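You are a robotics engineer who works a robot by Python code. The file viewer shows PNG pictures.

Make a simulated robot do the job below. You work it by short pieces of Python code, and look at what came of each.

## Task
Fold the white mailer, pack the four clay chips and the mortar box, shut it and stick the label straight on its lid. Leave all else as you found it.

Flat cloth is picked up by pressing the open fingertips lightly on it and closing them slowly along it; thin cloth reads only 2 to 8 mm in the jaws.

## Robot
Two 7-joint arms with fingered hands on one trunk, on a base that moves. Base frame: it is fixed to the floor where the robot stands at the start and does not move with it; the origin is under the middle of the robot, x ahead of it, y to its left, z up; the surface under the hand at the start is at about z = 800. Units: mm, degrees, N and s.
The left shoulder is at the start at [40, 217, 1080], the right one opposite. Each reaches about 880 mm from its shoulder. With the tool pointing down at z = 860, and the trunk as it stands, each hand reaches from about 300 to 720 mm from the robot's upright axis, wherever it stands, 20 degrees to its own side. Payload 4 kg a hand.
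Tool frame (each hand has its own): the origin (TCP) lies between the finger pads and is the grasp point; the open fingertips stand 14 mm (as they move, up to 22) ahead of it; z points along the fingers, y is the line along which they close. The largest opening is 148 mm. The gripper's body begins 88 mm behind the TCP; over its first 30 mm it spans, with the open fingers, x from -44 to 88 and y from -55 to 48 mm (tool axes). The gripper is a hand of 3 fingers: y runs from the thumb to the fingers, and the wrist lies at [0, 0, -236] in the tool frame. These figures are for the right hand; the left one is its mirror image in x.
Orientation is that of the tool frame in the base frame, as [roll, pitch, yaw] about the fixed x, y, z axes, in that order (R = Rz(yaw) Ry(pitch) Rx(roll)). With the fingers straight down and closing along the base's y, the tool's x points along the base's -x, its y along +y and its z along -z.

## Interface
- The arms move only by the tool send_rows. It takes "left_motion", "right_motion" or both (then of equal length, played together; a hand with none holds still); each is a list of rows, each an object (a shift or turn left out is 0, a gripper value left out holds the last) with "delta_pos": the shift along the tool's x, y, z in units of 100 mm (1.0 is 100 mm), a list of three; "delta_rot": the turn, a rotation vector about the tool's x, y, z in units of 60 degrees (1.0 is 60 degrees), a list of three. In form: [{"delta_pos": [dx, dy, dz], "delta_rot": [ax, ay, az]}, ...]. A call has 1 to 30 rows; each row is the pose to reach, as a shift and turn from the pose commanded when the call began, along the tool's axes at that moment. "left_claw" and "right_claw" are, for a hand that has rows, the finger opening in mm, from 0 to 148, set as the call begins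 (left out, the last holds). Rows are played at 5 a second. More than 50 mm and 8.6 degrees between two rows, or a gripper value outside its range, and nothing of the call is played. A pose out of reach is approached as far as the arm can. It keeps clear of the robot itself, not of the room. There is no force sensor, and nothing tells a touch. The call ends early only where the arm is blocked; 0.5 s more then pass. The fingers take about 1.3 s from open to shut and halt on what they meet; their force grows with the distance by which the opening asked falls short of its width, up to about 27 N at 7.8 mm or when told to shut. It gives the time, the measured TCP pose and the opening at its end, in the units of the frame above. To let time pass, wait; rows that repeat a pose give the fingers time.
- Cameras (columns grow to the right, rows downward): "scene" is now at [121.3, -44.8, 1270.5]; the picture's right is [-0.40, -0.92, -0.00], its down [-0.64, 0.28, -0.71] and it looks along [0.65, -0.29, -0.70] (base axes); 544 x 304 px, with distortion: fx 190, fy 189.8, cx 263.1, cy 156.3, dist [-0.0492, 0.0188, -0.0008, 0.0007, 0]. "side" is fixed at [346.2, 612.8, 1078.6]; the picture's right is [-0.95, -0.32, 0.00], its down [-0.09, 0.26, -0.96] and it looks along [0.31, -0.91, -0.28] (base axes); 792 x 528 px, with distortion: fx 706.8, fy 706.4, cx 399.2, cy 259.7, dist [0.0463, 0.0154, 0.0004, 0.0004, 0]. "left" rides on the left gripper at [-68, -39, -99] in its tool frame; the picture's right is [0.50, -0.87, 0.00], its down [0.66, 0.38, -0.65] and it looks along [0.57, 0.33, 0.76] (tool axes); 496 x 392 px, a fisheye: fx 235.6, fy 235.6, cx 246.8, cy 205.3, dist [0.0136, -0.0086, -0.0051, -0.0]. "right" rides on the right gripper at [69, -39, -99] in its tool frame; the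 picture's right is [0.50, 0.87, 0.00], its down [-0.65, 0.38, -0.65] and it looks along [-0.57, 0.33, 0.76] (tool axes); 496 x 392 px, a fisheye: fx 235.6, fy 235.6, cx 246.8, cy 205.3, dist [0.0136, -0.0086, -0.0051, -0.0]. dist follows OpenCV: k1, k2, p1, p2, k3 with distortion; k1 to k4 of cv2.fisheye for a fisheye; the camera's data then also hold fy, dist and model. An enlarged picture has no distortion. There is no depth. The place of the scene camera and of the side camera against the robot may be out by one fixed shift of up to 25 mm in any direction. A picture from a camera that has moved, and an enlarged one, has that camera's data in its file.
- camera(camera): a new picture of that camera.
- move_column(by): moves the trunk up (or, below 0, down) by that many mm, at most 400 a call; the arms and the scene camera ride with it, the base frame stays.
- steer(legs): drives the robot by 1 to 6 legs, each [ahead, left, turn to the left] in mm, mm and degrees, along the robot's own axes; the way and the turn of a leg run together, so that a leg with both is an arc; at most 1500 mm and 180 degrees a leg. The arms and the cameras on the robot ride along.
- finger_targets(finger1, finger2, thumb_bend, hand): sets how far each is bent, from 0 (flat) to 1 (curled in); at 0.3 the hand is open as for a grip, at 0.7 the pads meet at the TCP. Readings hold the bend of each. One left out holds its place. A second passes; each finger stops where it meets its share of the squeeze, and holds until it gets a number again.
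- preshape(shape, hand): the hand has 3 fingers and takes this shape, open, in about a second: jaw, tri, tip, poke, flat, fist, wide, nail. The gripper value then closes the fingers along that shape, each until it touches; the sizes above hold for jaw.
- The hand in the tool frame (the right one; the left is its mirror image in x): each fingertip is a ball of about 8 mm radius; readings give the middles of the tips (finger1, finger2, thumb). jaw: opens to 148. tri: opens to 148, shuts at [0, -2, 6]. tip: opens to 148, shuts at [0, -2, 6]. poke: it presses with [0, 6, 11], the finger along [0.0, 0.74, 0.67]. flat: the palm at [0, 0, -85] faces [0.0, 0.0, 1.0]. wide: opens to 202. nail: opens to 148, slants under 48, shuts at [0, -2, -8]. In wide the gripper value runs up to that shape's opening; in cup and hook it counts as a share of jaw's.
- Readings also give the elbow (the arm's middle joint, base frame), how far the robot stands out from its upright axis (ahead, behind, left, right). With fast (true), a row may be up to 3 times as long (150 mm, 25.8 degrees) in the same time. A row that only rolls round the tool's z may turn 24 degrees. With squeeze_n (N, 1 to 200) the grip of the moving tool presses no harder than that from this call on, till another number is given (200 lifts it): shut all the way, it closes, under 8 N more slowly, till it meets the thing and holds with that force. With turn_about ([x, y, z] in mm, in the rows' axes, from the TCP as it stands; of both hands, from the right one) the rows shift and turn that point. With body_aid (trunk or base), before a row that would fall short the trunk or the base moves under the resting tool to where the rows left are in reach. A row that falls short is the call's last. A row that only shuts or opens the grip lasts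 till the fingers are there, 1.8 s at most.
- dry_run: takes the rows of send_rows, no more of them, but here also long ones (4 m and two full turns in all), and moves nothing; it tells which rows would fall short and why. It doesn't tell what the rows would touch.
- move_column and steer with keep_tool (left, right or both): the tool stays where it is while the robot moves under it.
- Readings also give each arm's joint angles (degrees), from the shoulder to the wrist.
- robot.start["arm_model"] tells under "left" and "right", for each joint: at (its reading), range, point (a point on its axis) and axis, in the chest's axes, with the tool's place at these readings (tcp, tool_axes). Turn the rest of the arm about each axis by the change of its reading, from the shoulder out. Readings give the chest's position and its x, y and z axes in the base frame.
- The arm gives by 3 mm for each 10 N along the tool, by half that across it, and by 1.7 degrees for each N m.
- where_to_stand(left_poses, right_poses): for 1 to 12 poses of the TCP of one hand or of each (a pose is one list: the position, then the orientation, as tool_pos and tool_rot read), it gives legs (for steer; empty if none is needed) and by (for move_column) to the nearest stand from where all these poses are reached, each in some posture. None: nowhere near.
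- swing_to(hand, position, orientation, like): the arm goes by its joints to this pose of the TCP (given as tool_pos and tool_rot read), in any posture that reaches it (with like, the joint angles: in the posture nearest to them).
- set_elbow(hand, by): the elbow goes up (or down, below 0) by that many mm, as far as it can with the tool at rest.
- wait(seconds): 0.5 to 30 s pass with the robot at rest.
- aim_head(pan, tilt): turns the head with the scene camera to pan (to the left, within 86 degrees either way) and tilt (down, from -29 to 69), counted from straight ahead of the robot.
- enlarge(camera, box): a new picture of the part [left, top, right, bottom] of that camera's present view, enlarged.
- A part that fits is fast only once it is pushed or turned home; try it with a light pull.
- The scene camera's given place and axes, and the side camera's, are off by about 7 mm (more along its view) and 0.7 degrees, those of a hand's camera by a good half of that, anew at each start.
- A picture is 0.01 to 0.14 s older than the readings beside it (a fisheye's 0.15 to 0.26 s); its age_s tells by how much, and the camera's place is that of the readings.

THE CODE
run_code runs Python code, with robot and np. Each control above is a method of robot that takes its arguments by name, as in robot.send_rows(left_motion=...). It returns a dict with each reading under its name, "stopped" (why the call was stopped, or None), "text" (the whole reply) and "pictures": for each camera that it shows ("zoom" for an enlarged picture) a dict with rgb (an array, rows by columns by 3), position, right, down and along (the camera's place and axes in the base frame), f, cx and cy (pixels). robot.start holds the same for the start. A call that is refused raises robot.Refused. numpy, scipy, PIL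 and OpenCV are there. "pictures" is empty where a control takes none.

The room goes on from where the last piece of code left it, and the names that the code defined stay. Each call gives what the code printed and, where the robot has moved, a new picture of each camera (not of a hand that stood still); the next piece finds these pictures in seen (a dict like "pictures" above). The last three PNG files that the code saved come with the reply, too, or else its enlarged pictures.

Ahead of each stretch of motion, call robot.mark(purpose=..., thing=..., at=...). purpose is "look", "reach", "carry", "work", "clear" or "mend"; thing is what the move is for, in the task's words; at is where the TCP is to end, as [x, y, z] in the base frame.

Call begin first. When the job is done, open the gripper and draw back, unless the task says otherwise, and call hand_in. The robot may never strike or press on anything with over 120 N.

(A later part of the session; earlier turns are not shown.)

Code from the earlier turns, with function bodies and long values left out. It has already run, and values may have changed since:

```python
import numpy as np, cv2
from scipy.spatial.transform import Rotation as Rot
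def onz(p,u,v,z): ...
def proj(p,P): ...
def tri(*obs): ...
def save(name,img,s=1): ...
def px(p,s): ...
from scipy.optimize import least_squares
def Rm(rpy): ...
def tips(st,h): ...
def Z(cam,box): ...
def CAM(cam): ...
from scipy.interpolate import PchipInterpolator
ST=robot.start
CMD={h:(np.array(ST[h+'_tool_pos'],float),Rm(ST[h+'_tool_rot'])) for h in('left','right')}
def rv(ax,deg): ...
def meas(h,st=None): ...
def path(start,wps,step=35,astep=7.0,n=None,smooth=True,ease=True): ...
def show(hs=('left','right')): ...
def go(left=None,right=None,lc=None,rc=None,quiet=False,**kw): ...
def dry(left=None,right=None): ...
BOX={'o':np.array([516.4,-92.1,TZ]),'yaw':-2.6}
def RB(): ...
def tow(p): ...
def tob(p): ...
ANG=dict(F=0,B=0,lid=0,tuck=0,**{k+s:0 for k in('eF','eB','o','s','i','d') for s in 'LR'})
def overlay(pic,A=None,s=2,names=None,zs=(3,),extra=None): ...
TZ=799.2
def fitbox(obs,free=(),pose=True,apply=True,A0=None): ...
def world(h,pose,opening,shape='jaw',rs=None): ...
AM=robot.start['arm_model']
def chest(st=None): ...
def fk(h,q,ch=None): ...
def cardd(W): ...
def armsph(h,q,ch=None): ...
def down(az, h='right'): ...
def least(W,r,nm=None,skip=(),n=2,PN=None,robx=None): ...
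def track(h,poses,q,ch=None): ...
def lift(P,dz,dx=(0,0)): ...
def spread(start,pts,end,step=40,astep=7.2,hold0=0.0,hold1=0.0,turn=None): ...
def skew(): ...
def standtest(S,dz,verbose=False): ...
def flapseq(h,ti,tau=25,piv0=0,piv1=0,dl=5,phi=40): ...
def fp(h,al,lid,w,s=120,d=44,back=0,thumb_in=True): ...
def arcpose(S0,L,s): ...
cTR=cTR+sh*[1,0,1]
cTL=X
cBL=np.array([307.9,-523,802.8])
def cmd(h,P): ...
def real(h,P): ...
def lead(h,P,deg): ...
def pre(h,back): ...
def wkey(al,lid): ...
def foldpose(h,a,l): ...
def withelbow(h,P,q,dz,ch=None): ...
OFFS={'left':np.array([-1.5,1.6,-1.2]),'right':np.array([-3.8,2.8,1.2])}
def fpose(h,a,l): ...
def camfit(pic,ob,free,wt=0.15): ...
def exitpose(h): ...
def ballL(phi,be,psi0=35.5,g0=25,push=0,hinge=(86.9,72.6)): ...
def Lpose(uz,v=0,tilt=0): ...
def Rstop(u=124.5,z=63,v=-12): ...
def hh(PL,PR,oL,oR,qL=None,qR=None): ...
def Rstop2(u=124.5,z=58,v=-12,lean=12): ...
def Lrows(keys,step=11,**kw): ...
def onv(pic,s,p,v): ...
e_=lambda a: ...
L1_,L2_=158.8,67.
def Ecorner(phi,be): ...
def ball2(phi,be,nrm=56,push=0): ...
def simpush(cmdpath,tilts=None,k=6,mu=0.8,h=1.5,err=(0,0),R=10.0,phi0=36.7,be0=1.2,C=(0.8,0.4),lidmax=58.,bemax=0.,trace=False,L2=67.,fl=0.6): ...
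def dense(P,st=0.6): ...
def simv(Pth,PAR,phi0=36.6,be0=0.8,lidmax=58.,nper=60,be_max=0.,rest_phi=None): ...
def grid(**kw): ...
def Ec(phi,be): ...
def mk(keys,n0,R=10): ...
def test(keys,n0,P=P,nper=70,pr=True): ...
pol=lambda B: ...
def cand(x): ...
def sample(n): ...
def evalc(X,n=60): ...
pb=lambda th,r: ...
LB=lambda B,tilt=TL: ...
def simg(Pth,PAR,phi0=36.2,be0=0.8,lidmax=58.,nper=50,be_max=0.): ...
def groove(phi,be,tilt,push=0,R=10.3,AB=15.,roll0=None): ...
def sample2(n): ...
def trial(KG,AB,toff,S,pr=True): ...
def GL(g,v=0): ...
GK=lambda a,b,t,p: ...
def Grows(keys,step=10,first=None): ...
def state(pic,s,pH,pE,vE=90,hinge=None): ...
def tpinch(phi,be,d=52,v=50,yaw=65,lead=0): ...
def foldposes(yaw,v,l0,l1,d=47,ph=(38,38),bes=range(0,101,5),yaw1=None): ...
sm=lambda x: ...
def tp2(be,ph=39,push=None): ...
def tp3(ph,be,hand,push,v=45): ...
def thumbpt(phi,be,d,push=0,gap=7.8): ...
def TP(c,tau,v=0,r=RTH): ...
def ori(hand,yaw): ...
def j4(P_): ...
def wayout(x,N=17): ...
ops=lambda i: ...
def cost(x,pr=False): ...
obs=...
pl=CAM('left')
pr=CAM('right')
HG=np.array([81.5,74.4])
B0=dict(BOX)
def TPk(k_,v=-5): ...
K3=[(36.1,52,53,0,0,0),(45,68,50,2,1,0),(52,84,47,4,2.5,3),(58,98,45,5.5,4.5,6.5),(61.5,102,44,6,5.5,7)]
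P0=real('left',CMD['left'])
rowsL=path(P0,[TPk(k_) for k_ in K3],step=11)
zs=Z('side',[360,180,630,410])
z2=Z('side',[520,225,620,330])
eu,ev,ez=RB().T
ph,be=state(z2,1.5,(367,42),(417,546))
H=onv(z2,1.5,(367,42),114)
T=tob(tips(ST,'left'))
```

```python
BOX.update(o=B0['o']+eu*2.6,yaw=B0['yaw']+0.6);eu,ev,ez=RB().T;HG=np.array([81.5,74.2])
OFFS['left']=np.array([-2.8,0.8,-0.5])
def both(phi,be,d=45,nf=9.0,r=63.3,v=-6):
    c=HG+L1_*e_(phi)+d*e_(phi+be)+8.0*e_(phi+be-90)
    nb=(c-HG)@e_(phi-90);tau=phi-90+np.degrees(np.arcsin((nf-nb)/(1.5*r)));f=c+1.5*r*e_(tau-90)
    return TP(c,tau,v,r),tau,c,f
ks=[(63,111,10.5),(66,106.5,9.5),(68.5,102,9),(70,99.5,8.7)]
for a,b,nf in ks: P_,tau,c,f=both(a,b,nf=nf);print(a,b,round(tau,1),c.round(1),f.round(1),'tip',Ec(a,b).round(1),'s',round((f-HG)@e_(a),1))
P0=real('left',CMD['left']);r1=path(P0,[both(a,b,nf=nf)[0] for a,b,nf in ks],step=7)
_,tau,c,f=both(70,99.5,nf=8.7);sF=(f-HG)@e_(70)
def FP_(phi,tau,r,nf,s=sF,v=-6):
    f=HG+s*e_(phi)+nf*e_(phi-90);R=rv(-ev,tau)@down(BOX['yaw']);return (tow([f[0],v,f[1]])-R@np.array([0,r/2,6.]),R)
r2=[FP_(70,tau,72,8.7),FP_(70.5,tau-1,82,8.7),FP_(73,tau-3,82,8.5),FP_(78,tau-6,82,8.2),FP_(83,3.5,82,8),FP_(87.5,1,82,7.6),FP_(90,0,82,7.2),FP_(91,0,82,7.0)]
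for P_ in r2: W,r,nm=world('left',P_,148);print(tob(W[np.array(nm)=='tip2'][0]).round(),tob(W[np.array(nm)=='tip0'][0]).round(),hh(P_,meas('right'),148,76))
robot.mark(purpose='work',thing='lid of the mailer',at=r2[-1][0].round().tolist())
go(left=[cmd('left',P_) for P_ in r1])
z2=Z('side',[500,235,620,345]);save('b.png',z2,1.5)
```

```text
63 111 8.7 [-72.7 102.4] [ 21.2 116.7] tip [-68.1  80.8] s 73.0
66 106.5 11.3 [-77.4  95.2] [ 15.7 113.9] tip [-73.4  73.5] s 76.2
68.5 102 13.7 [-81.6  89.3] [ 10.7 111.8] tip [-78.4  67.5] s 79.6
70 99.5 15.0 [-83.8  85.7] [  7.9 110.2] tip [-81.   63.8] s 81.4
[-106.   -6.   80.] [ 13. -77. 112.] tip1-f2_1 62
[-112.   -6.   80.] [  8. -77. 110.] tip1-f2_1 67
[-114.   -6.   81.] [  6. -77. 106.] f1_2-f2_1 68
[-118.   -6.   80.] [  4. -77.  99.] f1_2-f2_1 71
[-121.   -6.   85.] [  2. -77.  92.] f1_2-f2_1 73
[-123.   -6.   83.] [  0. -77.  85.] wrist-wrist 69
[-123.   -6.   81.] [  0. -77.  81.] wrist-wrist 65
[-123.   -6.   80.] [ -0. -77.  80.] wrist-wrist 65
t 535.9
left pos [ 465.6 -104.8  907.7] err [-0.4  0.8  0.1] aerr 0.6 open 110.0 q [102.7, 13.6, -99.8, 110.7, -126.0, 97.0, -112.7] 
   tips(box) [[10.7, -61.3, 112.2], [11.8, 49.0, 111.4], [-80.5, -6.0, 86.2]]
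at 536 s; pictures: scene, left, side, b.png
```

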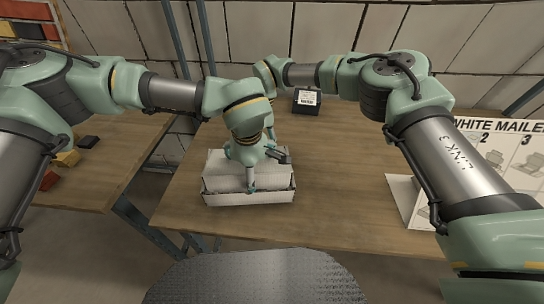

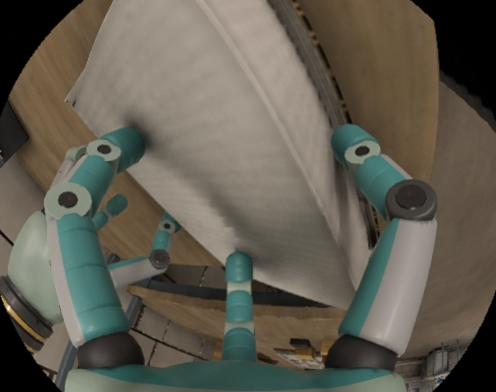

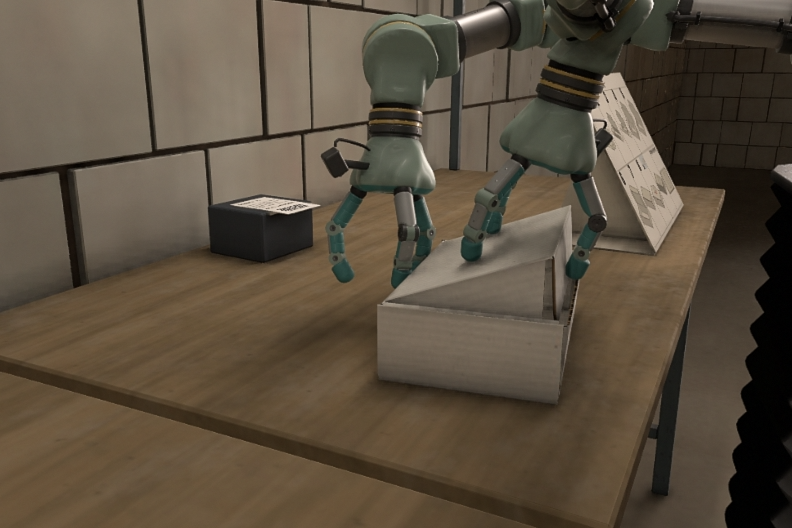

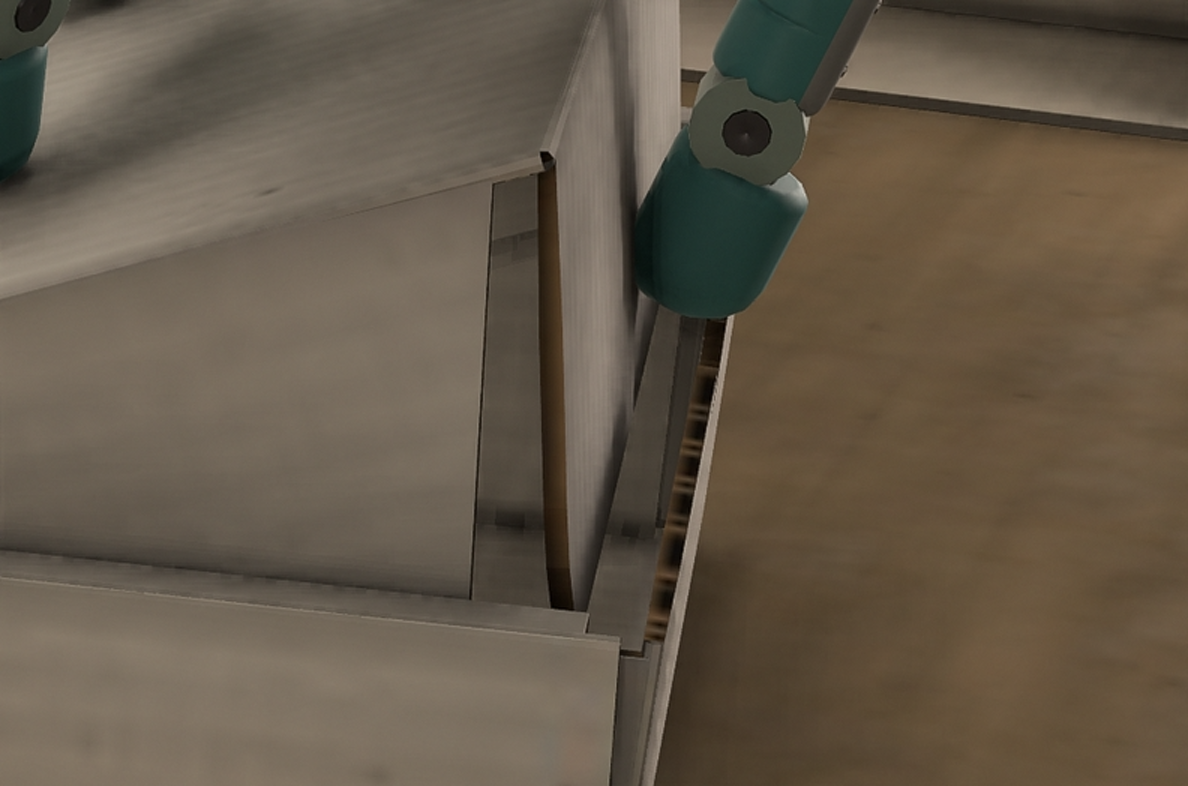

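```python
OFFS['left']=np.array([-1.2,0.8,0.0])
r2=[FP_(70,tau-2,70,8.7),FP_(70.5,tau-4,80,8.7),FP_(73,tau-6,82,8.5),FP_(78,tau-9,82,8.2),FP_(83,3,82,8),FP_(87.5,1,82,7.6),FP_(90,0,82,7.2),FP_(91,0,82,7.0)]
go(left=[cmd('left',P_) for P_ in r2],lc=148)
zs=Z('side',[360,200,630,420]);save('a.png',overlay(zs,s=1,names=['oL'],zs=(0,),extra=list(tips(ST,'left'))),1.5)
z2=Z('side',[500,235,620,345]);save('b.png',z2,1.5)
```

```text
t 538.0
left pos [ 448.3 -104.5  886.7] err [0.8 1.5 1.7] aerr 0.6 open 146.1 q [98.9, 13.3, -98.6, 101.6, -113.6, 98.3, -123.6] 
   tips(box) [[1.7, -75.3, 82.3], [1.5, 63.2, 81.8], [-121.1, -6.1, 80.7]]
at 538 s; pictures: scene, left, side, a.png, b.png
```

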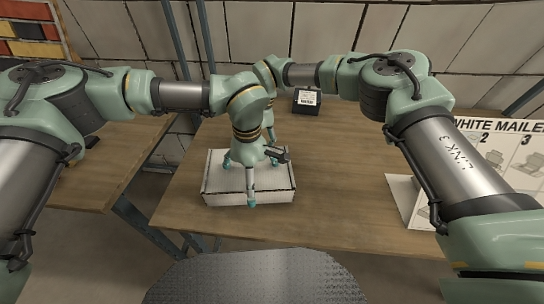

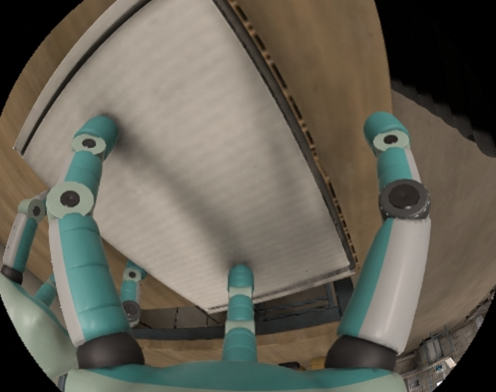

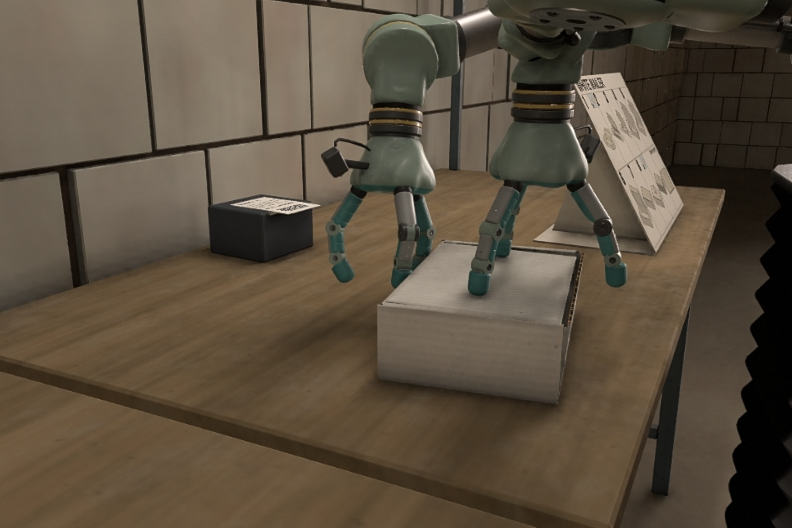

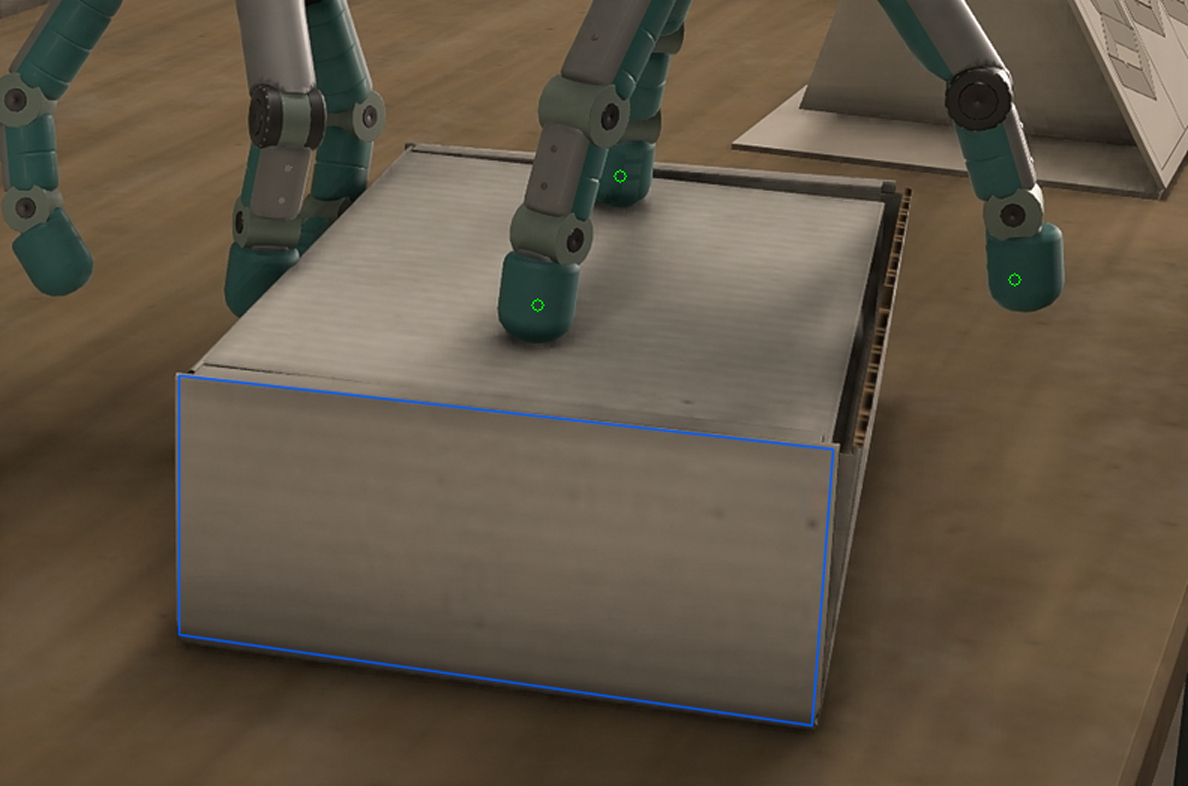

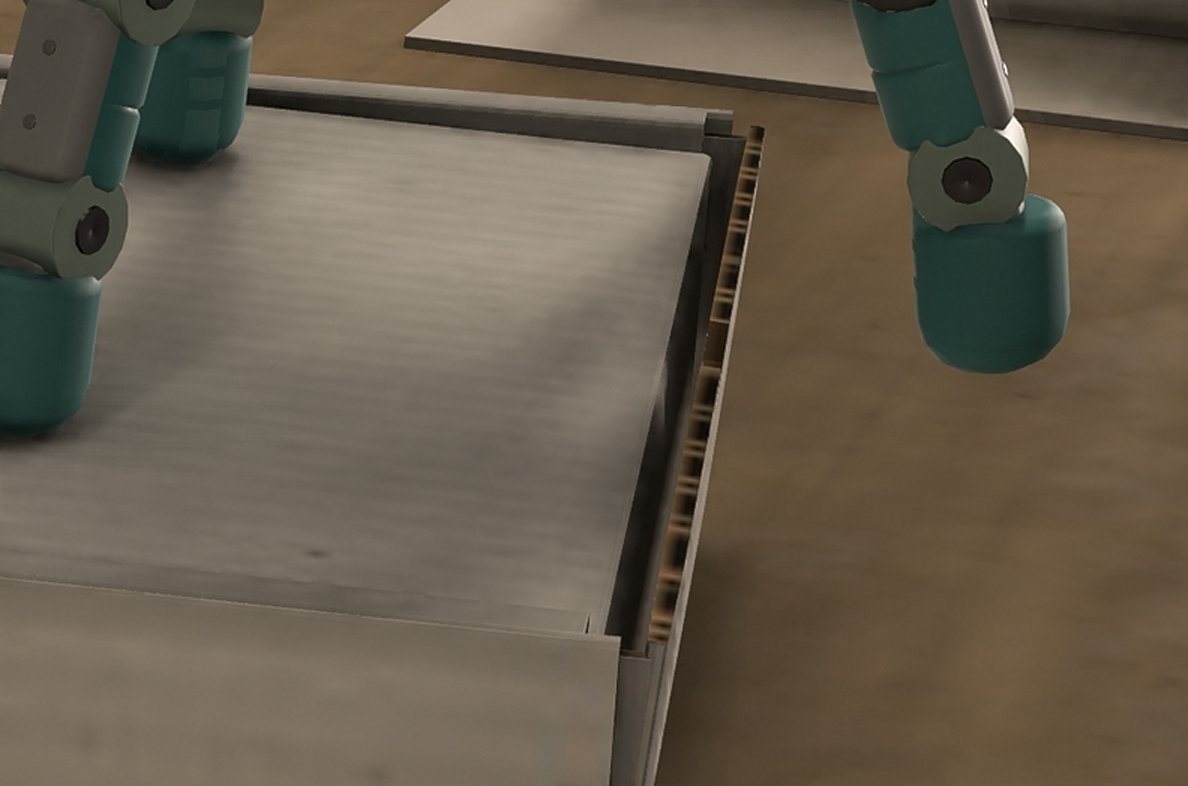

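```python
zl=Z('side',[200,170,330,270]);save('a.png',zl,1.5)
zc=Z('scene',[280,78,336,122]);save('b.png',zc,2)
z3=Z('side',[565,65,695,260]);save('c.png',z3,1.6)
```

```text
at 538 s; pictures: a.png, b.png, c.png
```

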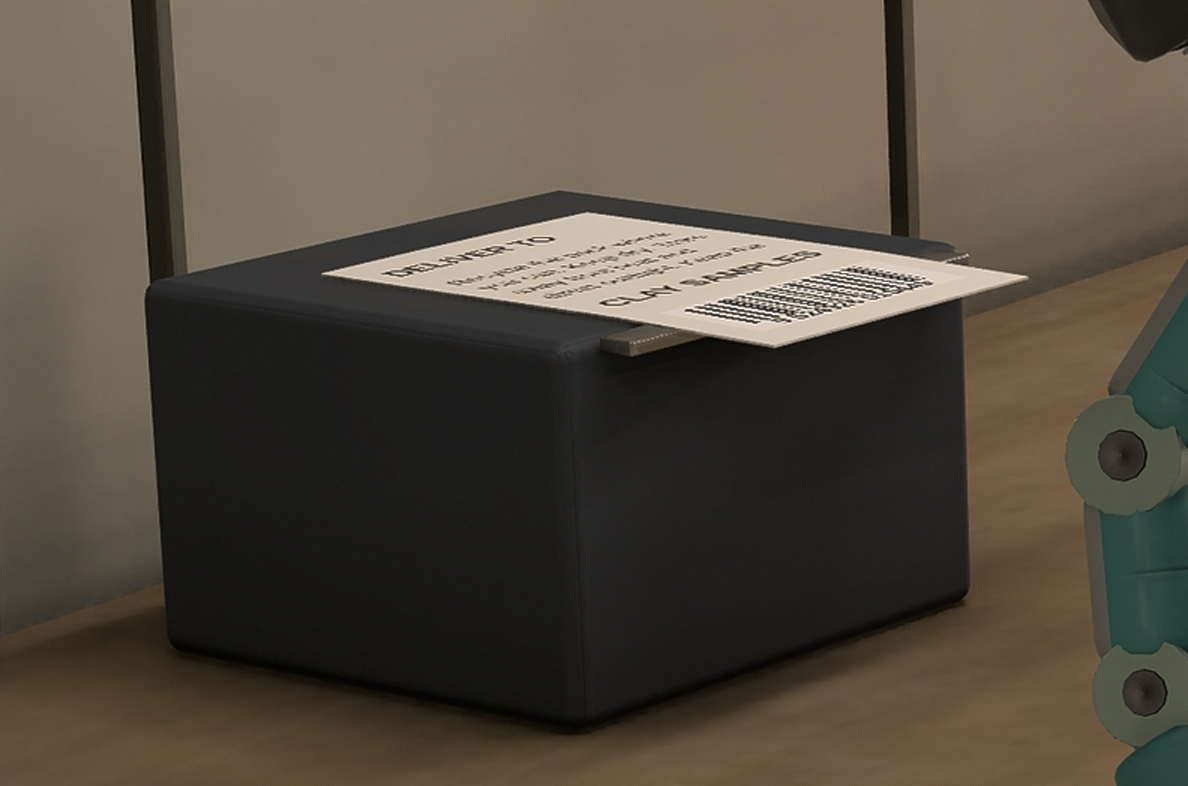

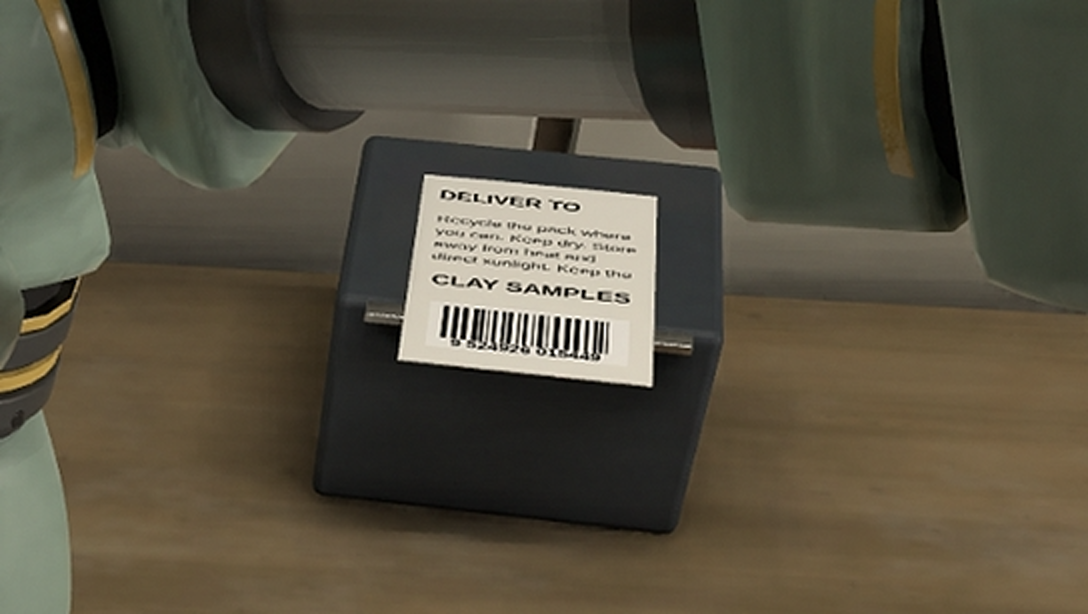

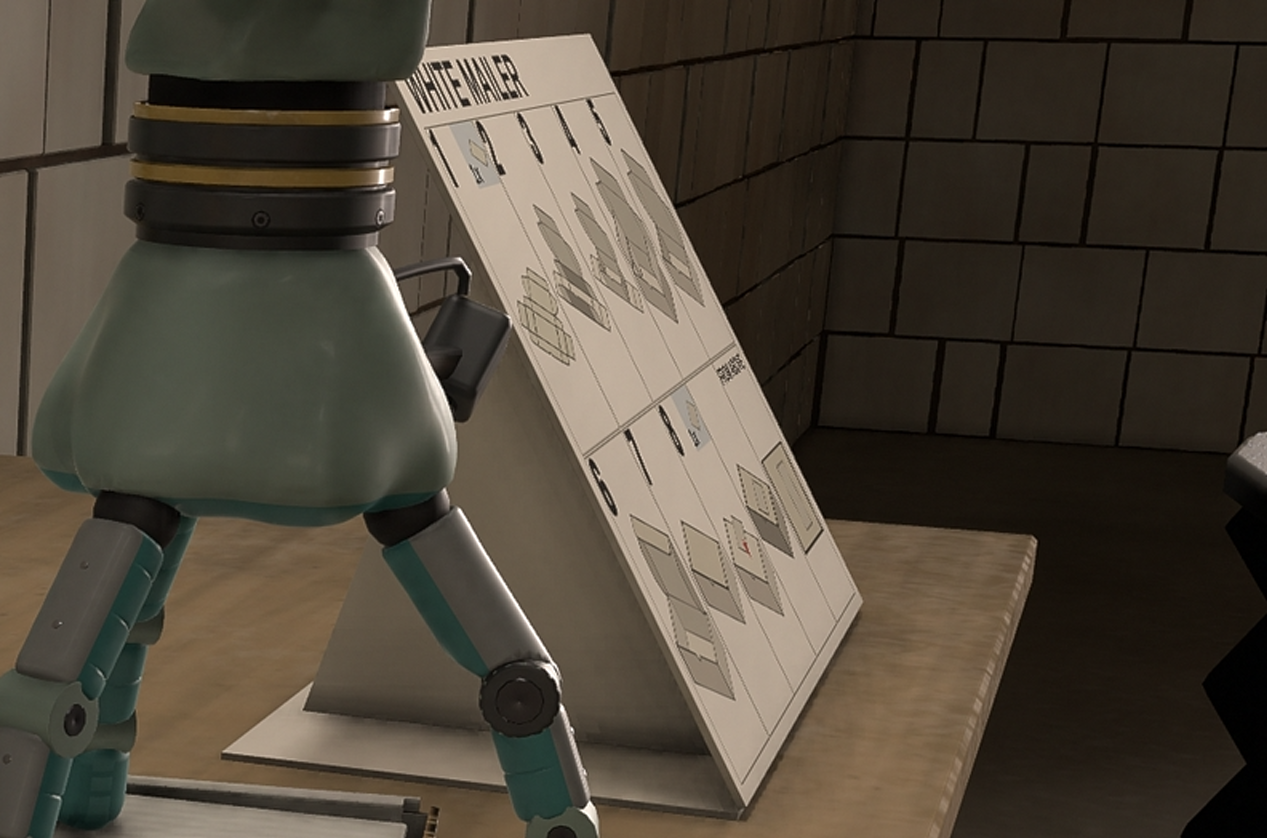

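```python
zk=Z('side',[640,160,684,222]);ex_=cTR-cTL;ey_=cBL-cTL;Lx=np.linalg.norm(ex_);ex_=ex_/Lx;ey_=ey_-ex_*(ey_@ex_);Ly=np.linalg.norm(ey_);ey_=ey_/Ly;print(Lx,Ly)
aa,bb=np.meshgrid(np.arange(Lx*0.35,Lx*1.08,0.4),np.arange(Ly*0.5,Ly*0.98,0.4));Q=cTL+aa[...,None]*ex_+bb[...,None]*ey_
uv=proj(zk,Q.reshape(-1,3)).reshape(*aa.shape,2).astype(np.float32);save('a.png',cv2.remap(zk['rgb'],uv[...,0],uv[...,1],cv2.INTER_CUBIC))
S_=[(322,273),(588,212),(1028,276),(776,346)];C_=[(425,174),(657,197),(652,387),(398,359)]
LC=[]
for a,b in zip(S_,C_):
    X,res=tri((zl,*px(a,1.5)),(zc,*px(b,2)));LC.append(X);print(X.round(1),np.round(res,1),'side only z=874:',onz(zl,*px(a,1.5),874).round(1),'scene only',onz(zc,*px(b,2),874).round(1))
pr=CAM('right');save('b.png',overlay(pr,s=2,names=['x'],extra=LC))
print('plate',[onz(zl,*px(p,1.5),873).round(1) for p in ((601,337),(632,343),(968,256))],'base',[onz(zl,*px(p,1.5),TZ).round(1) for p in ((172,648),(585,727),(967,598))])
```

```text
411.65146281861576 305.97136424868535
[ 931.5 -312.1  875.3] [0.3 0.3] side only z=874: [ 934.2 -316.6  874. ] scene only [ 934.6 -312.8  874. ]
[ 914.5 -385.7  875.2] [0.2 0.2] side only z=874: [ 916.9 -390.1  874. ] scene only [ 917.1 -386.5  874. ]
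[ 804.4 -360.3  874.5] [0.1 0.1] side only z=874: [ 805.6 -362.8  874. ] scene only [ 805.  -360.5  874. ]
[ 821.1 -286.7  874.6] [0.3 0.3] side only z=874: [ 821.7 -288.3  874. ] scene only [ 822.5 -287.   874. ]
plate [array([ 857.6, -287.9,  873. ]), array([ 849.7, -285.3,  873. ]), array([ 827.1, -381. ,  873. ])] base [array([ 964.5, -303. ,  799.2]), array([ 861.1, -281.7,  799.2]), array([ 834.7, -392.3,  799.2])]
at 538 s; pictures: a.png, b.png
```

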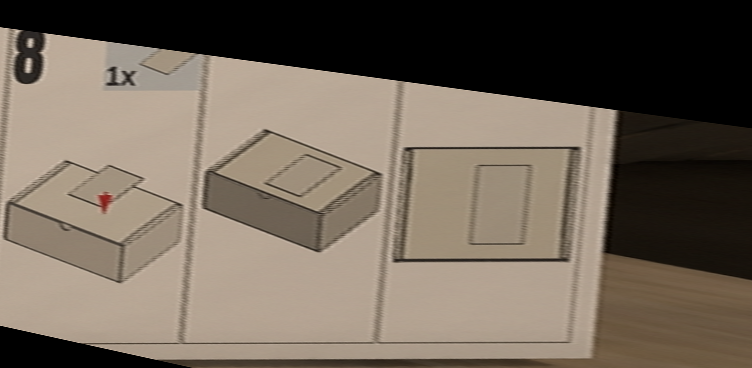

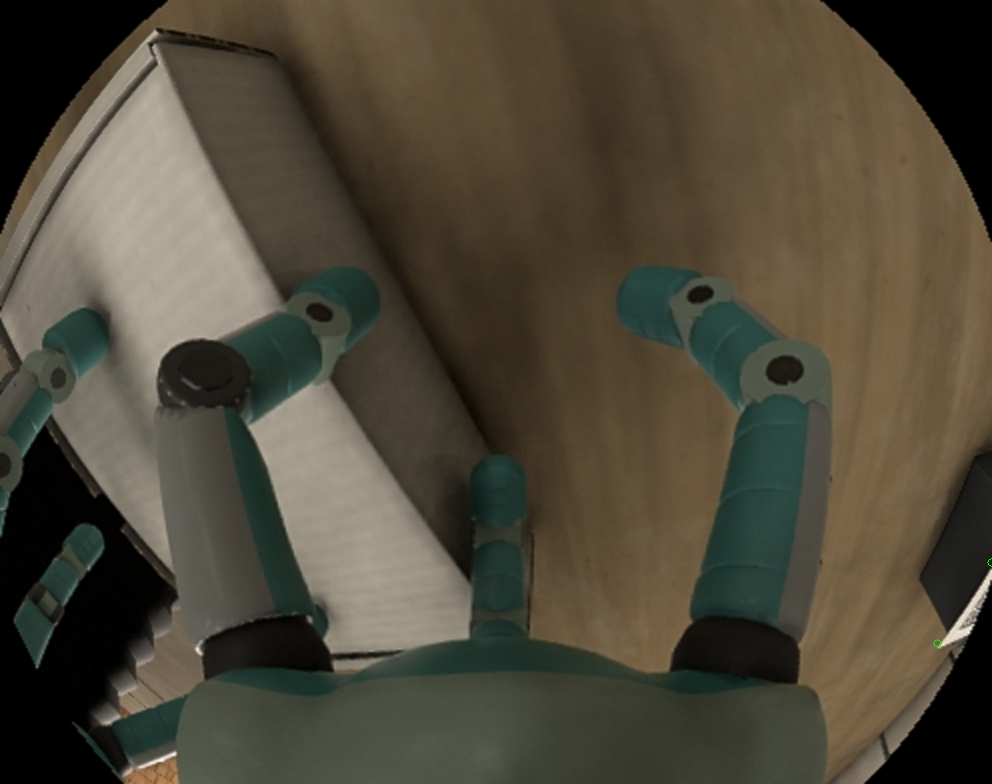

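```python
ANG.update(lid=90,tuck=88,B=90)
LCEN=np.array([868,-338,874.6]);LAZ=-13.0
def lframe(az,th):
    a=np.radians(az);e=np.array([np.cos(a),np.sin(a),0]);l=np.array([-np.sin(a),np.cos(a),0]);R=rv(l,th);return np.stack([R@e,l,R@[0,0,1.]],1)
def lgrip(yaw,gam=0,dep=14,side=0):
    """tool pose in the label's frame (origin in its middle); thumb on top"""
    z=rv([0,0,1],yaw)@rv([0,1,0],gam)@[1,0,0.];y=rv([0,0,1],yaw)@rv([0,1,0],gam)@[0,0,-1.];R=np.stack([np.cross(y,z),y,z],1)
    return (np.array([-56.5+dep,side,0])-R@np.array([0,-2.5,6.]),R)
def inw(c,F,G): return (c+F@G[0],F@G[1])
def onlid(th,u=0.5,v=-20,z=75.9,dz=0):
    F=lframe(BOX['yaw'],th);far=tow([u+56.5,v,z+dz]);return far-F[:,0]*56.5,F
qR=np.array(ST['right_joint angles']);P0=real('right',CMD['right']);c0,Rc=chest();hd=ST['robot x, y, heading']
for yaw in (0,25):
    G=lgrip(yaw);PG=inw(LCEN,lframe(LAZ,0),G);PP=(PG[0]-PG[1][:,2]*70,PG[1])
    ap=spread(P0,[P0[0]+[35,-10,45],PP[0]+[-30,25,25]],PP,step=35)+[PG];Q=track('right',ap,qR);q=Q[-1][0]
    Wa,ra=armsph('right',q);print('yaw',yaw,len(ap),'grasp q',q.round(),round(Q[-1][1]),fk('right',q)[2][3].round(),least(Wa,ra,None,(),2))
    for b in (0,60,120):
        ch=(c0-Rc[:,0]*b,Rc);rb=(hd[0]-b,hd[1],hd[2])
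        for th in (20,35):
            PLc=inw(*onlid(th),G);S0=(PG[0]+[-b,0,60],PG[1]);cr=spread(S0,[],lift(PLc,40),step=35)+[PLc];Q2=track('right',cr,q,ch);q2=Q2[-1][0];Wa,ra=armsph('right',q2,ch);W,r,nm=world('right',PLc,2)
            cc=min((cardd(armsph('right',x,ch)[0])-armsph('right',x,ch)[1]).min() for x,_ in Q2)
            print('   back',b,'tilt',th,q2.round(),round(Q2[-1][1]),fk('right',q2,ch)[2][3].round(),least(W,r,nm,(),2,robx=rb),'| arm',least(Wa,ra,None,(),2,robx=rb),'card on way %.0f'%cc)
```

```text
yaw 0 22 grasp q [  47.  -20.   38.   58. -164.    3.  -56.] 0 [ 318. -219.  888.] oR=-56 F=-53
   back 0 tilt 20 [ -22.  -23.  -12.  133. -164.   33.  -53.] 89 [ -54. -193.  789.] belly:wrist=-12 lid:f0_2=17 | arm belly=-164 table=51 card on way 221
   back 0 tilt 35 [ -15.  -23.   -5.  137. -164.   52.  -54.] 132 [ -16. -195.  778.] lid:f0_2=44 tuck:f1_1=53 | arm belly=-161 table=52 card on way 210
   back 60 tilt 20 [  -9.  -23.   -7.  125. -164.   36.  -52.] 92 [ -42. -195.  774.] lid:f0_2=17 F:f0_1=18 | arm belly=-159 table=45 card on way 216
   back 60 tilt 35 [  -3.  -23.   -0.  127. -164.   54.  -53.] 133 [  -4. -196.  772.] lid:f0_2=44 tuck:f1_1=53 | arm belly=-156 table=48 card on way 208
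   back 120 tilt 20 [   2.  -23.   -2.  115. -164.   37.  -52.] 92 [ -37. -197.  775.] lid:f0_2=17 F:f0_1=18 | arm belly=-154 table=44 card on way 210
   back 120 tilt 35 [   8.  -23.    3.  116. -164.   53.  -53.] 132 [  -1. -198.  780.] lid:f0_2=44 tuck:f1_1=53 | arm belly=-151 table=50 card on way 204
yaw 25 19 grasp q [  43.   18.  -24.   59. -157.    6.    2.] 0 [ 314. -424.  871.] table=-6 card=31
   back 0 tilt 20 [ -10.  -23.    1.  139. -164.   73.  -58.] 50 [  13. -196.  773.] belly:wrist=-3 lid:f0_1=13 | arm belly=-158 table=58 card on way 26
   back 0 tilt 35 [ 105.   31. -110.  139. -164.   78.   90.] 35 [ 377. -484. 1184.] lid:f0_2=39 tuck:f0_1=47 | arm card=81 belly=131 card on way -11
   back 60 tilt 20 [   2.  -16.    0.  129. -164.   71.  -50.] 51 [  25. -236.  760.] lid:f0_1=13 tuck:f0_1=15 | arm belly=-115 table=53 card on way 39
   back 60 tilt 35 [  97.   34. -104.  129. -164.   71.   81.] 25 [ 316. -503. 1143.] lid:f0_2=39 tuck:f0_1=47 | arm card=92 belly=133 card on way 31
   back 120 tilt 20 [  21.   12.  -19.  118. -164.   65.  -13.] 46 [  89. -399.  785.] lid:f0_1=13 tuck:f0_1=15 | arm belly=49 table=52 card on way 67
   back 120 tilt 35 [  92.   33. -101.  118. -164.   65.   76.] 14 [ 260. -502. 1117.] lid:f0_2=39 tuck:f0_1=47 | arm card=126 belly=135 card on way 66
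at 538 s; pictures: none, as the robot has not moved
```

```python
def postures(h,P_,ch=None,rb=None,j3s=(30,50,70,90,110,130)):
    lim=np.array(AM[h]['range']);out=[]
    for j3 in j3s:
        for s5,s6 in ((-120,50),(60,-50),(120,50)):
            best=None
            for s7 in (-100,100):
                def res(x):
                    q=np.r_[x[:2],-j3,x[2:]];p,R,_=fk(h,q,ch);return np.r_[p-P_[0],np.degrees(Rot.from_matrix(R.T@P_[1]).as_rotvec())*3]
                s=least_squares(res,[80,25,90,s5,s6,s7]);
                if np.linalg.norm(s.fun)<1: best=s.x;break
            if best is None: continue
            q=np.r_[best[:2],-j3,best[2:]];q=(q+180)%360-180
            if (q<lim[:,0]).any() or (q>lim[:,1]).any() or any(np.abs(q-o_).max()<2 for o_ in out): continue
            out.append(q)
    for q in out:
        Wa,ra=armsph(h,q,ch);print('     ',q.round().astype(int),'elb',fk(h,q,ch)[2][3].round(),least(Wa,ra,None,(),2,robx=rb))
    return out
for yaw in (0,25):
    G=lgrip(yaw);PG=inw(LCEN,lframe(LAZ,0),G);print('yaw',yaw,'grasp');postures('right',PG)
    for b,th in ((0,35),(100,20)):
        ch=(c0-Rc[:,0]*b,Rc);rb=(hd[0]-b,hd[1],hd[2]);print('   place back',b,'tilt',th);postures('right',inw(*onlid(th),G),ch,rb)
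```

```text
yaw 0 grasp
      [ 45   9 -30  58 -44 -41 -89] elb [ 327. -367.  872.] table=-5 oR=-1
      [ 45   9 -30  58 114  41  70] elb [ 327. -367.  872.] table=-5 oR=-1
      [ 51  16 -50  58 -33 -52 -75] elb [ 343. -400.  898.] oR=-1 sR=1
      [ 51  16 -50  58 120  52  78] elb [ 343. -400.  898.] oR=-1 sR=1
      [ 58  20 -70  58 -21 -60 -62] elb [ 360. -419.  932.] oR=-1 sR=1
      [ 58  20 -70  58 127  60  86] elb [ 360. -419.  932.] oR=-1 sR=1
      [ 66  21 -90  58  -9 -67 -49] elb [ 377. -425.  969.] oR=-1 sR=1
      [ 66  21 -90  58 134  66  95] elb [ 377. -425.  969.] oR=-1 sR=1
      [  75   20 -110   58    2  -71  -37] elb [ 392. -417. 1006.] oR=-1 sR=1
      [  75   20 -110   58  143   71  104] elb [ 392. -417. 1006.] oR=-1 sR=1
      [  82   16 -130   58   14  -74  -24] elb [ 405. -396. 1041.] oR=-1 sR=1
      [  82   16 -130   58  153   74  115] elb [ 405. -396. 1041.] oR=-1 sR=1
   place back 0 tilt 35
      [ 101    7 -110  137   94 -136    2] elb [ 412. -339. 1170.] belly=77 card=161
      [ 123   -5 -130  137 -163  101  122] elb [ 361. -264. 1290.] belly=77 F=182
      [ 123   -5 -130  137   80 -101    4] elb [ 361. -264. 1290.] belly=77 F=182
   place back 100 tilt 20
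      [ 15 -17 -30 123 117  92 -12] elb [  59. -217.  783.] belly=-130 table=119
      [  15  -17  -30  123   -8  -92 -137] elb [  59. -217.  783.] belly=-130 table=119
      [ 31   3 -50 123 114 116   4] elb [ 156. -326.  807.] belly=4 table=43
      [  31    3  -50  123   10 -116  -99] elb [ 156. -326.  807.] belly=4 table=43
      [ 49  13 -70 123 116 131  19] elb [ 232. -382.  880.] table=11 belly=51
      [  49   13  -70  123   31 -131  -66] elb [ 232. -382.  880.] table=11 belly=51
      [ 67  16 -90 123 124 138  37] elb [ 284. -397.  970.] belly=58 table=93
      [  67   16  -90  123   49 -138  -38] elb [ 284. -397.  970.] belly=58 table=93
      [  85   13 -110  123  140  135   63] elb [ 313. -378. 1069.] belly=58 card=131
      [  85   13 -110  123   61 -135  -16] elb [ 313. -378. 1069.] belly=58 card=131
      [ 103    3 -130  123   66 -122    0] elb [ 311. -318. 1172.] belly=58 table=152
      [ 103    3 -130  123  162  122   96] elb [ 311. -318. 1172.] belly=58 table=152
yaw 25 grasp
      [  44   20  -30   59   -8   -6 -135] elb [ 317. -437.  879.] table=2 card=20
      [ 50  27 -50  59 120  14 105] elb [ 328. -467.  909.] card=-3 table=18
      [ 50  27 -50  59 -53 -14 -69] elb [ 328. -467.  909.] card=-3 table=18
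      [ 58  30 -70  59 114  24 121] elb [ 341. -484.  943.] card=-12 table=18
      [ 58  30 -70  59 -54 -24 -47] elb [ 341. -484.  943.] card=-12 table=18
      [ 66  32 -90  59 -48 -33 -33] elb [ 356. -489.  978.] card=-11 table=18
      [ 66  32 -90  59 115  33 130] elb [ 356. -489.  978.] card=-11 table=18
      [  75   30 -110   59  -40  -42  -20] elb [ 372. -482. 1012.] card=-1 table=18
      [  75   30 -110   59  118   42  138] elb [ 372. -482. 1012.] card=-1 table=18
      [  82   27 -130   59  -30  -51   -7] elb [ 387. -464. 1045.] card=18 table=18
      [  82   27 -130   59  123   51  147] elb [ 387. -464. 1045.] card=18 table=18
   place back 0 tilt 35
   place back 100 tilt 20
      [ 22   8 -30 128 160  85   0] elb [ 114. -372.  784.] belly=30 table=56
      [  22    8  -30  128   30  -85 -131] elb [ 114. -372.  784.] belly=30 table=56
      [ 36  24 -50 128 158  83  27] elb [ 172. -456.  842.] table=19 belly=67
      [  36   24  -50  128   26  -83 -105] elb [ 172. -456.  842.] table=19 belly=67
      [ 51  31 -70 128 155  83  48] elb [ 217. -496.  913.] table=41 card=57
      [ 51  32 -70 128  23 -83 -84] elb [ 217. -496.  913.] table=41 card=57
      [ 67  34 -90 128 153  84  66] elb [ 253. -506.  985.] card=63 belly=73
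      [ 67  34 -90 128  21 -84 -66] elb [ 253. -506.  985.] card=63 belly=73
      [  83   31 -110  128   20  -85  -47] elb [ 280. -492. 1061.] belly=73 card=82
      [  83   31 -110  128  150   85   84] elb [ 280. -492. 1061.] belly=73 card=82
      [  99   24 -130  128   19  -88  -25] elb [ 299. -450. 1142.] belly=73 card=125
      [  99   24 -130  128  147   88  103] elb [ 299. -450. 1142.] belly=73 card=125
at 538 s; pictures: none, as the robot has not moved
```

```python
def flipG(G): return (G[0]+G[1]@np.array([0,-5.,0]),G[1]@rv([0,0,1],180))
def toolat(X,az,pitch,top=True):
    R=rv([0,0,1],az)@rv([0,1,0],pitch);z=R@[1,0,0.];y=R@[0,0,-1. if top else 1.];R=np.stack([np.cross(y,z),y,z],1);return (np.array(X)-R@np.array([0,-2.5,6.]),R)
XG=LCEN+lframe(LAZ,0)@[-42.5,0,0];XP=tow([-41,-20,98])
for yaw in (0,12):
  for top in (True,False):
    print('yaw',yaw,'thumb on top',top,'grasp 28');postures('right',toolat(XG,LAZ+yaw,28,top),j3s=(100,120,135))
    for p_ in (42,50): print('   place',p_);postures('right',toolat(XP,BOX['yaw']+yaw,p_,top),j3s=(100,110,120,130))
```

```text
yaw 0 thumb on top True grasp 28
      [  82   23 -100   62   40  -61  -76] elb [ 398. -438. 1058.] card=40 oR=78
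      [  91   21 -120   62   46  -55  -65] elb [ 406. -423. 1099.] card=62 oR=78
      [  96   17 -135   62 -157   50   97] elb [ 410. -403. 1127.] oR=78 sR=79
      [  96   17 -135   62   49  -50  -56] elb [ 410. -403. 1128.] oR=78 sR=79
   place 42
      [  88   11 -100  136  161  148   61] elb [ 415. -357. 1089.] belly=67 card=119
      [  88   11 -100  136  101 -148    1] elb [ 415. -357. 1089.] belly=67 card=119
      [  98    8 -110  136   93 -130   -2] elb [ 414. -341. 1152.] belly=67 card=151
      [ 109    3 -120  136   86 -113   -1] elb [ 400. -312. 1214.] belly=67 F=172
      [ 120   -5 -130  136 -159   96  123] elb [ 371. -267. 1272.] belly=67 F=172
      [ 120   -5 -130  136   79  -95    1] elb [ 371. -267. 1273.] belly=67 F=172
   place 50
      [  94   12 -100  133   98 -128  -13] elb [ 415. -369. 1127.] belly=100 card=117
      [ 104   10 -110  133 -161  112   92] elb [ 408. -353. 1186.] belly=100 card=157
      [ 104   10 -110  133   92 -112  -15] elb [ 408. -353. 1186.] belly=100 card=157
      [ 114    5 -120  133 -152   96  107] elb [ 391. -326. 1244.] belly=100 F=179
      [ 114    5 -120  133   86  -96  -15] elb [ 391. -326. 1244.] belly=100 F=179
      [ 124   -2 -130  133 -146   79  123] elb [ 360. -285. 1297.] belly=100 F=179
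      [ 124   -2 -130  133   80  -79  -12] elb [ 360. -285. 1298.] belly=100 F=179
yaw 0 thumb on top False grasp 28
      [  83   23 -100   62   41  -61  104] elb [ 399. -437. 1060.] card=41 oR=82
      [  91   20 -120   62 -163   55  -95] elb [ 406. -422. 1101.] card=64 oR=82
      [  91   20 -120   62   46  -55  114] elb [ 406. -422. 1101.] card=64 oR=82
      [  97   16 -135   62 -156   49  -83] elb [ 410. -402. 1129.] oR=82 sR=83
      [  97   16 -135   62   50  -49  123] elb [ 410. -402. 1130.] oR=82 sR=84
   place 42
      [  89   11 -100  136  163  146 -117] elb [ 416. -359. 1095.] belly=72 card=119
      [ 121   -4 -130  136 -158   94  -57] elb [ 369. -269. 1277.] belly=72 F=173
   place 50
      [  94   13 -100  132   98 -127  165] elb [ 414. -370. 1132.] belly=105 card=117
      [ 104   10 -110  132 -160  111  -88] elb [ 407. -355. 1190.] belly=105 card=158
      [ 105   10 -110  132   92 -111  164] elb [ 407. -355. 1191.] belly=105 card=158
      [ 115    5 -120  132 -151   95  -73] elb [ 389. -328. 1247.] belly=105 F=180
      [ 115    5 -120  132   86  -95  164] elb [ 389. -328. 1248.] belly=105 F=180
      [ 125   -2 -130  132 -145   78  -58] elb [ 359. -287. 1300.] belly=105 F=180
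      [ 125   -2 -130  132   80  -78  166] elb [ 359. -287. 1300.] belly=105 F=180
yaw 12 thumb on top True grasp 28
      [  82   29 -100   65   37  -46  -88] elb [ 387. -473. 1060.] card=16 oR=101
      [  91   26 -120   65   37  -40  -73] elb [ 396. -458. 1102.] card=38 oR=101
      [  91   26 -120   65 -164   40   86] elb [ 396. -458. 1102.] card=38 oR=101
      [  97   22 -135   65   35  -36  -60] elb [ 402. -438. 1131.] card=63 oR=101
      [  97   22 -135   65 -163   36  101] elb [ 402. -438. 1131.] card=63 oR=101
   place 42
      [  87   18 -100  140   82 -130  -24] elb [ 410. -402. 1086.] belly=69 card=77
      [  97   15 -110  140   77 -119  -21] elb [ 412. -387. 1142.] belly=69 card=107
      [ 107   11 -120  140   72 -107  -17] elb [ 405. -361. 1199.] belly=69 card=158
      [ 116    4 -130  140   66  -95  -10] elb [ 386. -322. 1254.] belly=69 F=170
   place 50
      [  93   18 -100  137   86 -116  -32] elb [ 409. -406. 1124.] card=84 belly=101
      [ 103   16 -110  137 -164  104   84] elb [ 406. -393. 1178.] belly=101 card=122
      [ 103   16 -110  137   81 -104  -31] elb [ 406. -393. 1178.] belly=101 card=122
      [ 112   12 -120  137 -158   91   98] elb [ 394. -368. 1233.] belly=101 card=176
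      [ 112   12 -120  137   76  -91  -28] elb [ 394. -368. 1233.] belly=101 card=176
      [ 122    5 -130  137 -155   78  113] elb [ 372. -330. 1284.] belly=101 F=177
      [ 122    5 -130  137   69  -78  -23] elb [ 372. -330. 1284.] belly=101 F=177
yaw 12 thumb on top False grasp 28
      [  83   29 -100   65   38  -46   91] elb [ 388. -471. 1062.] card=18 oR=105
      [  92   26 -120   65 -163   40  -95] elb [ 396. -457. 1104.] card=40 oR=104
      [  92   26 -120   65   38  -40  106] elb [ 396. -457. 1104.] card=40 oR=105
      [  97   22 -135   65 -162   35  -79] elb [ 402. -437. 1133.] card=65 oR=104
      [  97   22 -135   65   36  -35  119] elb [ 402. -437. 1133.] card=65 oR=105
   place 42
      [  88   18 -100  140   82 -128  155] elb [ 410. -402. 1092.] belly=74 card=78
      [  98   15 -110  140   77 -117  158] elb [ 411. -388. 1148.] belly=74 card=109
      [ 108   11 -120  140   72 -105  162] elb [ 403. -362. 1205.] belly=74 card=161
      [ 117    4 -130  140   66  -93  168] elb [ 384. -323. 1260.] belly=74 F=171
   place 50
      [  94   18 -100  136   86 -115  147] elb [ 409. -407. 1129.] card=85 belly=106
      [ 103   16 -110  136 -162  102  -96] elb [ 405. -393. 1183.] belly=106 card=124
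      [ 103   16 -110  136   81 -102  148] elb [ 405. -393. 1183.] belly=106 card=124
      [ 113   12 -120  136 -157   90  -82] elb [ 392. -369. 1237.] belly=106 F=178
      [ 113   12 -120  136   76  -90  151] elb [ 392. -369. 1237.] belly=106 F=179
      [ 122    5 -130  136 -154   76  -67] elb [ 370. -332. 1288.] belly=106 F=178
      [ 122    5 -130  136   69  -76  156] elb [ 370. -331. 1288.] belly=106 F=179
at 538 s; pictures: none, as the robot has not moved
```

```python
eL=lframe(LAZ,0)[:,0];DEP=19;GP_=31
XG=LCEN+eL*(-56.5+DEP);PGr=toolat(XG,LAZ,GP_,False);PPr=(PGr[0]-eL*55+ez*3,PGr[1])
OFFS['right']=np.array([-3.1,2.8,2.5]);P0=real('right',CMD['right']);L0=real('left',CMD['left'])
aR=spread(P0,[P0[0]+[22,-10,22],P0[0]+[95,-105,50],PPr[0]+[-22,8,14]],PPr,step=32)
LW=(tow([55,45,175]),down(BOX['yaw']+60))
aL=spread(L0,[L0[0]+ez*30+ev*2,tow([-20,30,160])],LW,n_=None) if False else None
N=len(aR);Kl=np.array([tob(L0[0]),tob(L0[0])+[0,3,28],[-25,30,160],[55,45,175]]);f=PchipInterpolator([0,0.22,0.6,1],Kl);w=np.arange(1,N+1)/N
aL=[(tow(f(x-0.15*np.sin(2*np.pi*x)/(2*np.pi))),rv([0,0,1],60*np.clip((x-0.12)/0.88,0,1))@L0[1]) for x in w]
qL=np.array(ST['left_joint angles']);qR=np.array(ST['right_joint angles']);print(N)
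for i,(A_,B_,(q1,e1),(q2,e2)) in enumerate(zip(aL,aR,track('left',aL,qL),track('right',aR,qR))):
    opl=148 if i<3 else max(44,148-23*(i-2));W,r,nm=world('right',B_,60);Wa,ra=armsph('right',q2);Wl,rl,nl=world('left',A_,opl)
    print(i,B_[0].round(),q2.round().astype(int),round(e2),fk('right',q2)[2][3].round(),least(W,r,nm,(),1),'| arm',least(Wa,ra,None,('belly',),2),'|',hh(A_,B_,opl,76,q1,q2),'| L',least(Wl,rl,nl,(),1))
PL1=toolat(tow([-38,-20,150]),BOX['yaw'],48,False);PL2=toolat(tow([-36,-20,103]),BOX['yaw'],48,False)
dry(right=[cmd('right',P_) for P_ in aR+[PGr,lift(PGr,70)]+spread(lift(PGr,70),[],PL1,step=60)+[PL2]]);
```

```text
11
0 [ 615. -111.  872.] [ 102    7 -117   61  -85   78 -102] 0 [ 412. -337. 1169.] B:f2_2=10 | arm card=162 B=179 | wrist-arm 42 | L lid:tip0=7
1 [ 626. -117.  883.] [ 104    6 -119   62  -88   77 -102] 0 [ 409. -332. 1183.] B:f2_2=20 | arm card=173 B=188 | wrist-arm 34 | L lid:tip1=18
2 [ 642. -129.  892.] [ 106    6 -121   64  -92   75 -102] 0 [ 407. -331. 1194.] B:f2_2=33 | arm card=180 B=194 | wrist-arm 32 | L lid:tip1=29
3 [ 662. -155.  902.] [ 108    7 -124   66  -96   73 -103] 0 [ 404. -339. 1204.] B:f2_2=50 | arm card=179 B=199 | wrist-arm 41 | L lid:tip1=43
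4 [ 686. -189.  910.] [ 109    9 -126   68 -101   69 -103] 0 [ 402. -353. 1212.] B:f2_1=67 | arm card=172 B=198 | wrist-arm 61 | L F:tip2=56
5 [ 707. -223.  912.] [ 110   11 -130   71 -107   65 -101] 0 [ 400. -370. 1214.] B:f2_1=75 | arm card=162 iR=187 | cam-arm 69 | L lid:tip2=68
6 [ 725. -262.  908.] [ 110   15 -133   74 -115   60  -97] 0 [ 397. -391. 1213.] table:tip2=74 | arm card=146 iR=168 | cam-arm 62 | L lid:tip2=74
7 [ 740. -293.  902.] [ 110   17 -136   77 -126   56  -92] 0 [ 396. -408. 1207.] disp:tip0=62 | arm card=131 oR=148 | cam-arm 61 | L lid:tip1=80
8 [ 753. -309.  897.] [ 108   18 -138   78 -136   55  -87] 0 [ 397. -414. 1198.] disp:tip0=47 | arm card=121 oR=128 | cam-arm 65 | L lid:tip1=83
9 [ 764. -314.  890.] [ 106   18 -139   78 -147   55  -82] 0 [ 400. -414. 1186.] disp:tip0=36 | arm oR=106 sR=106 | cam-arm 76 | L lid:tip1=86
10 [ 774. -316.  883.] [ 104   18 -140   78 -157   56  -77] 0 [ 403. -412. 1171.] disp:tip1=26 | arm oR=83 sR=83 | cam-arm 96 | L B:tip0=86
right hand would fall short: row 22, 23, 24, 25, 26, 27, 28, 29, 30 (row 22: the arm would meet the other arm; short by 24.0 mm and 1.0 degrees; another posture of the arm reaches the last pose; with body_aid the robot looks for a place from which the rows are in reach)
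right fingertips at the last pose, as now bent (base frame): [[469.0, -79.0, 919.0], [471.0, -159.0, 919.0], [419.0, -120.0, 873.0]]
at 538 s; pictures: scene, side
```

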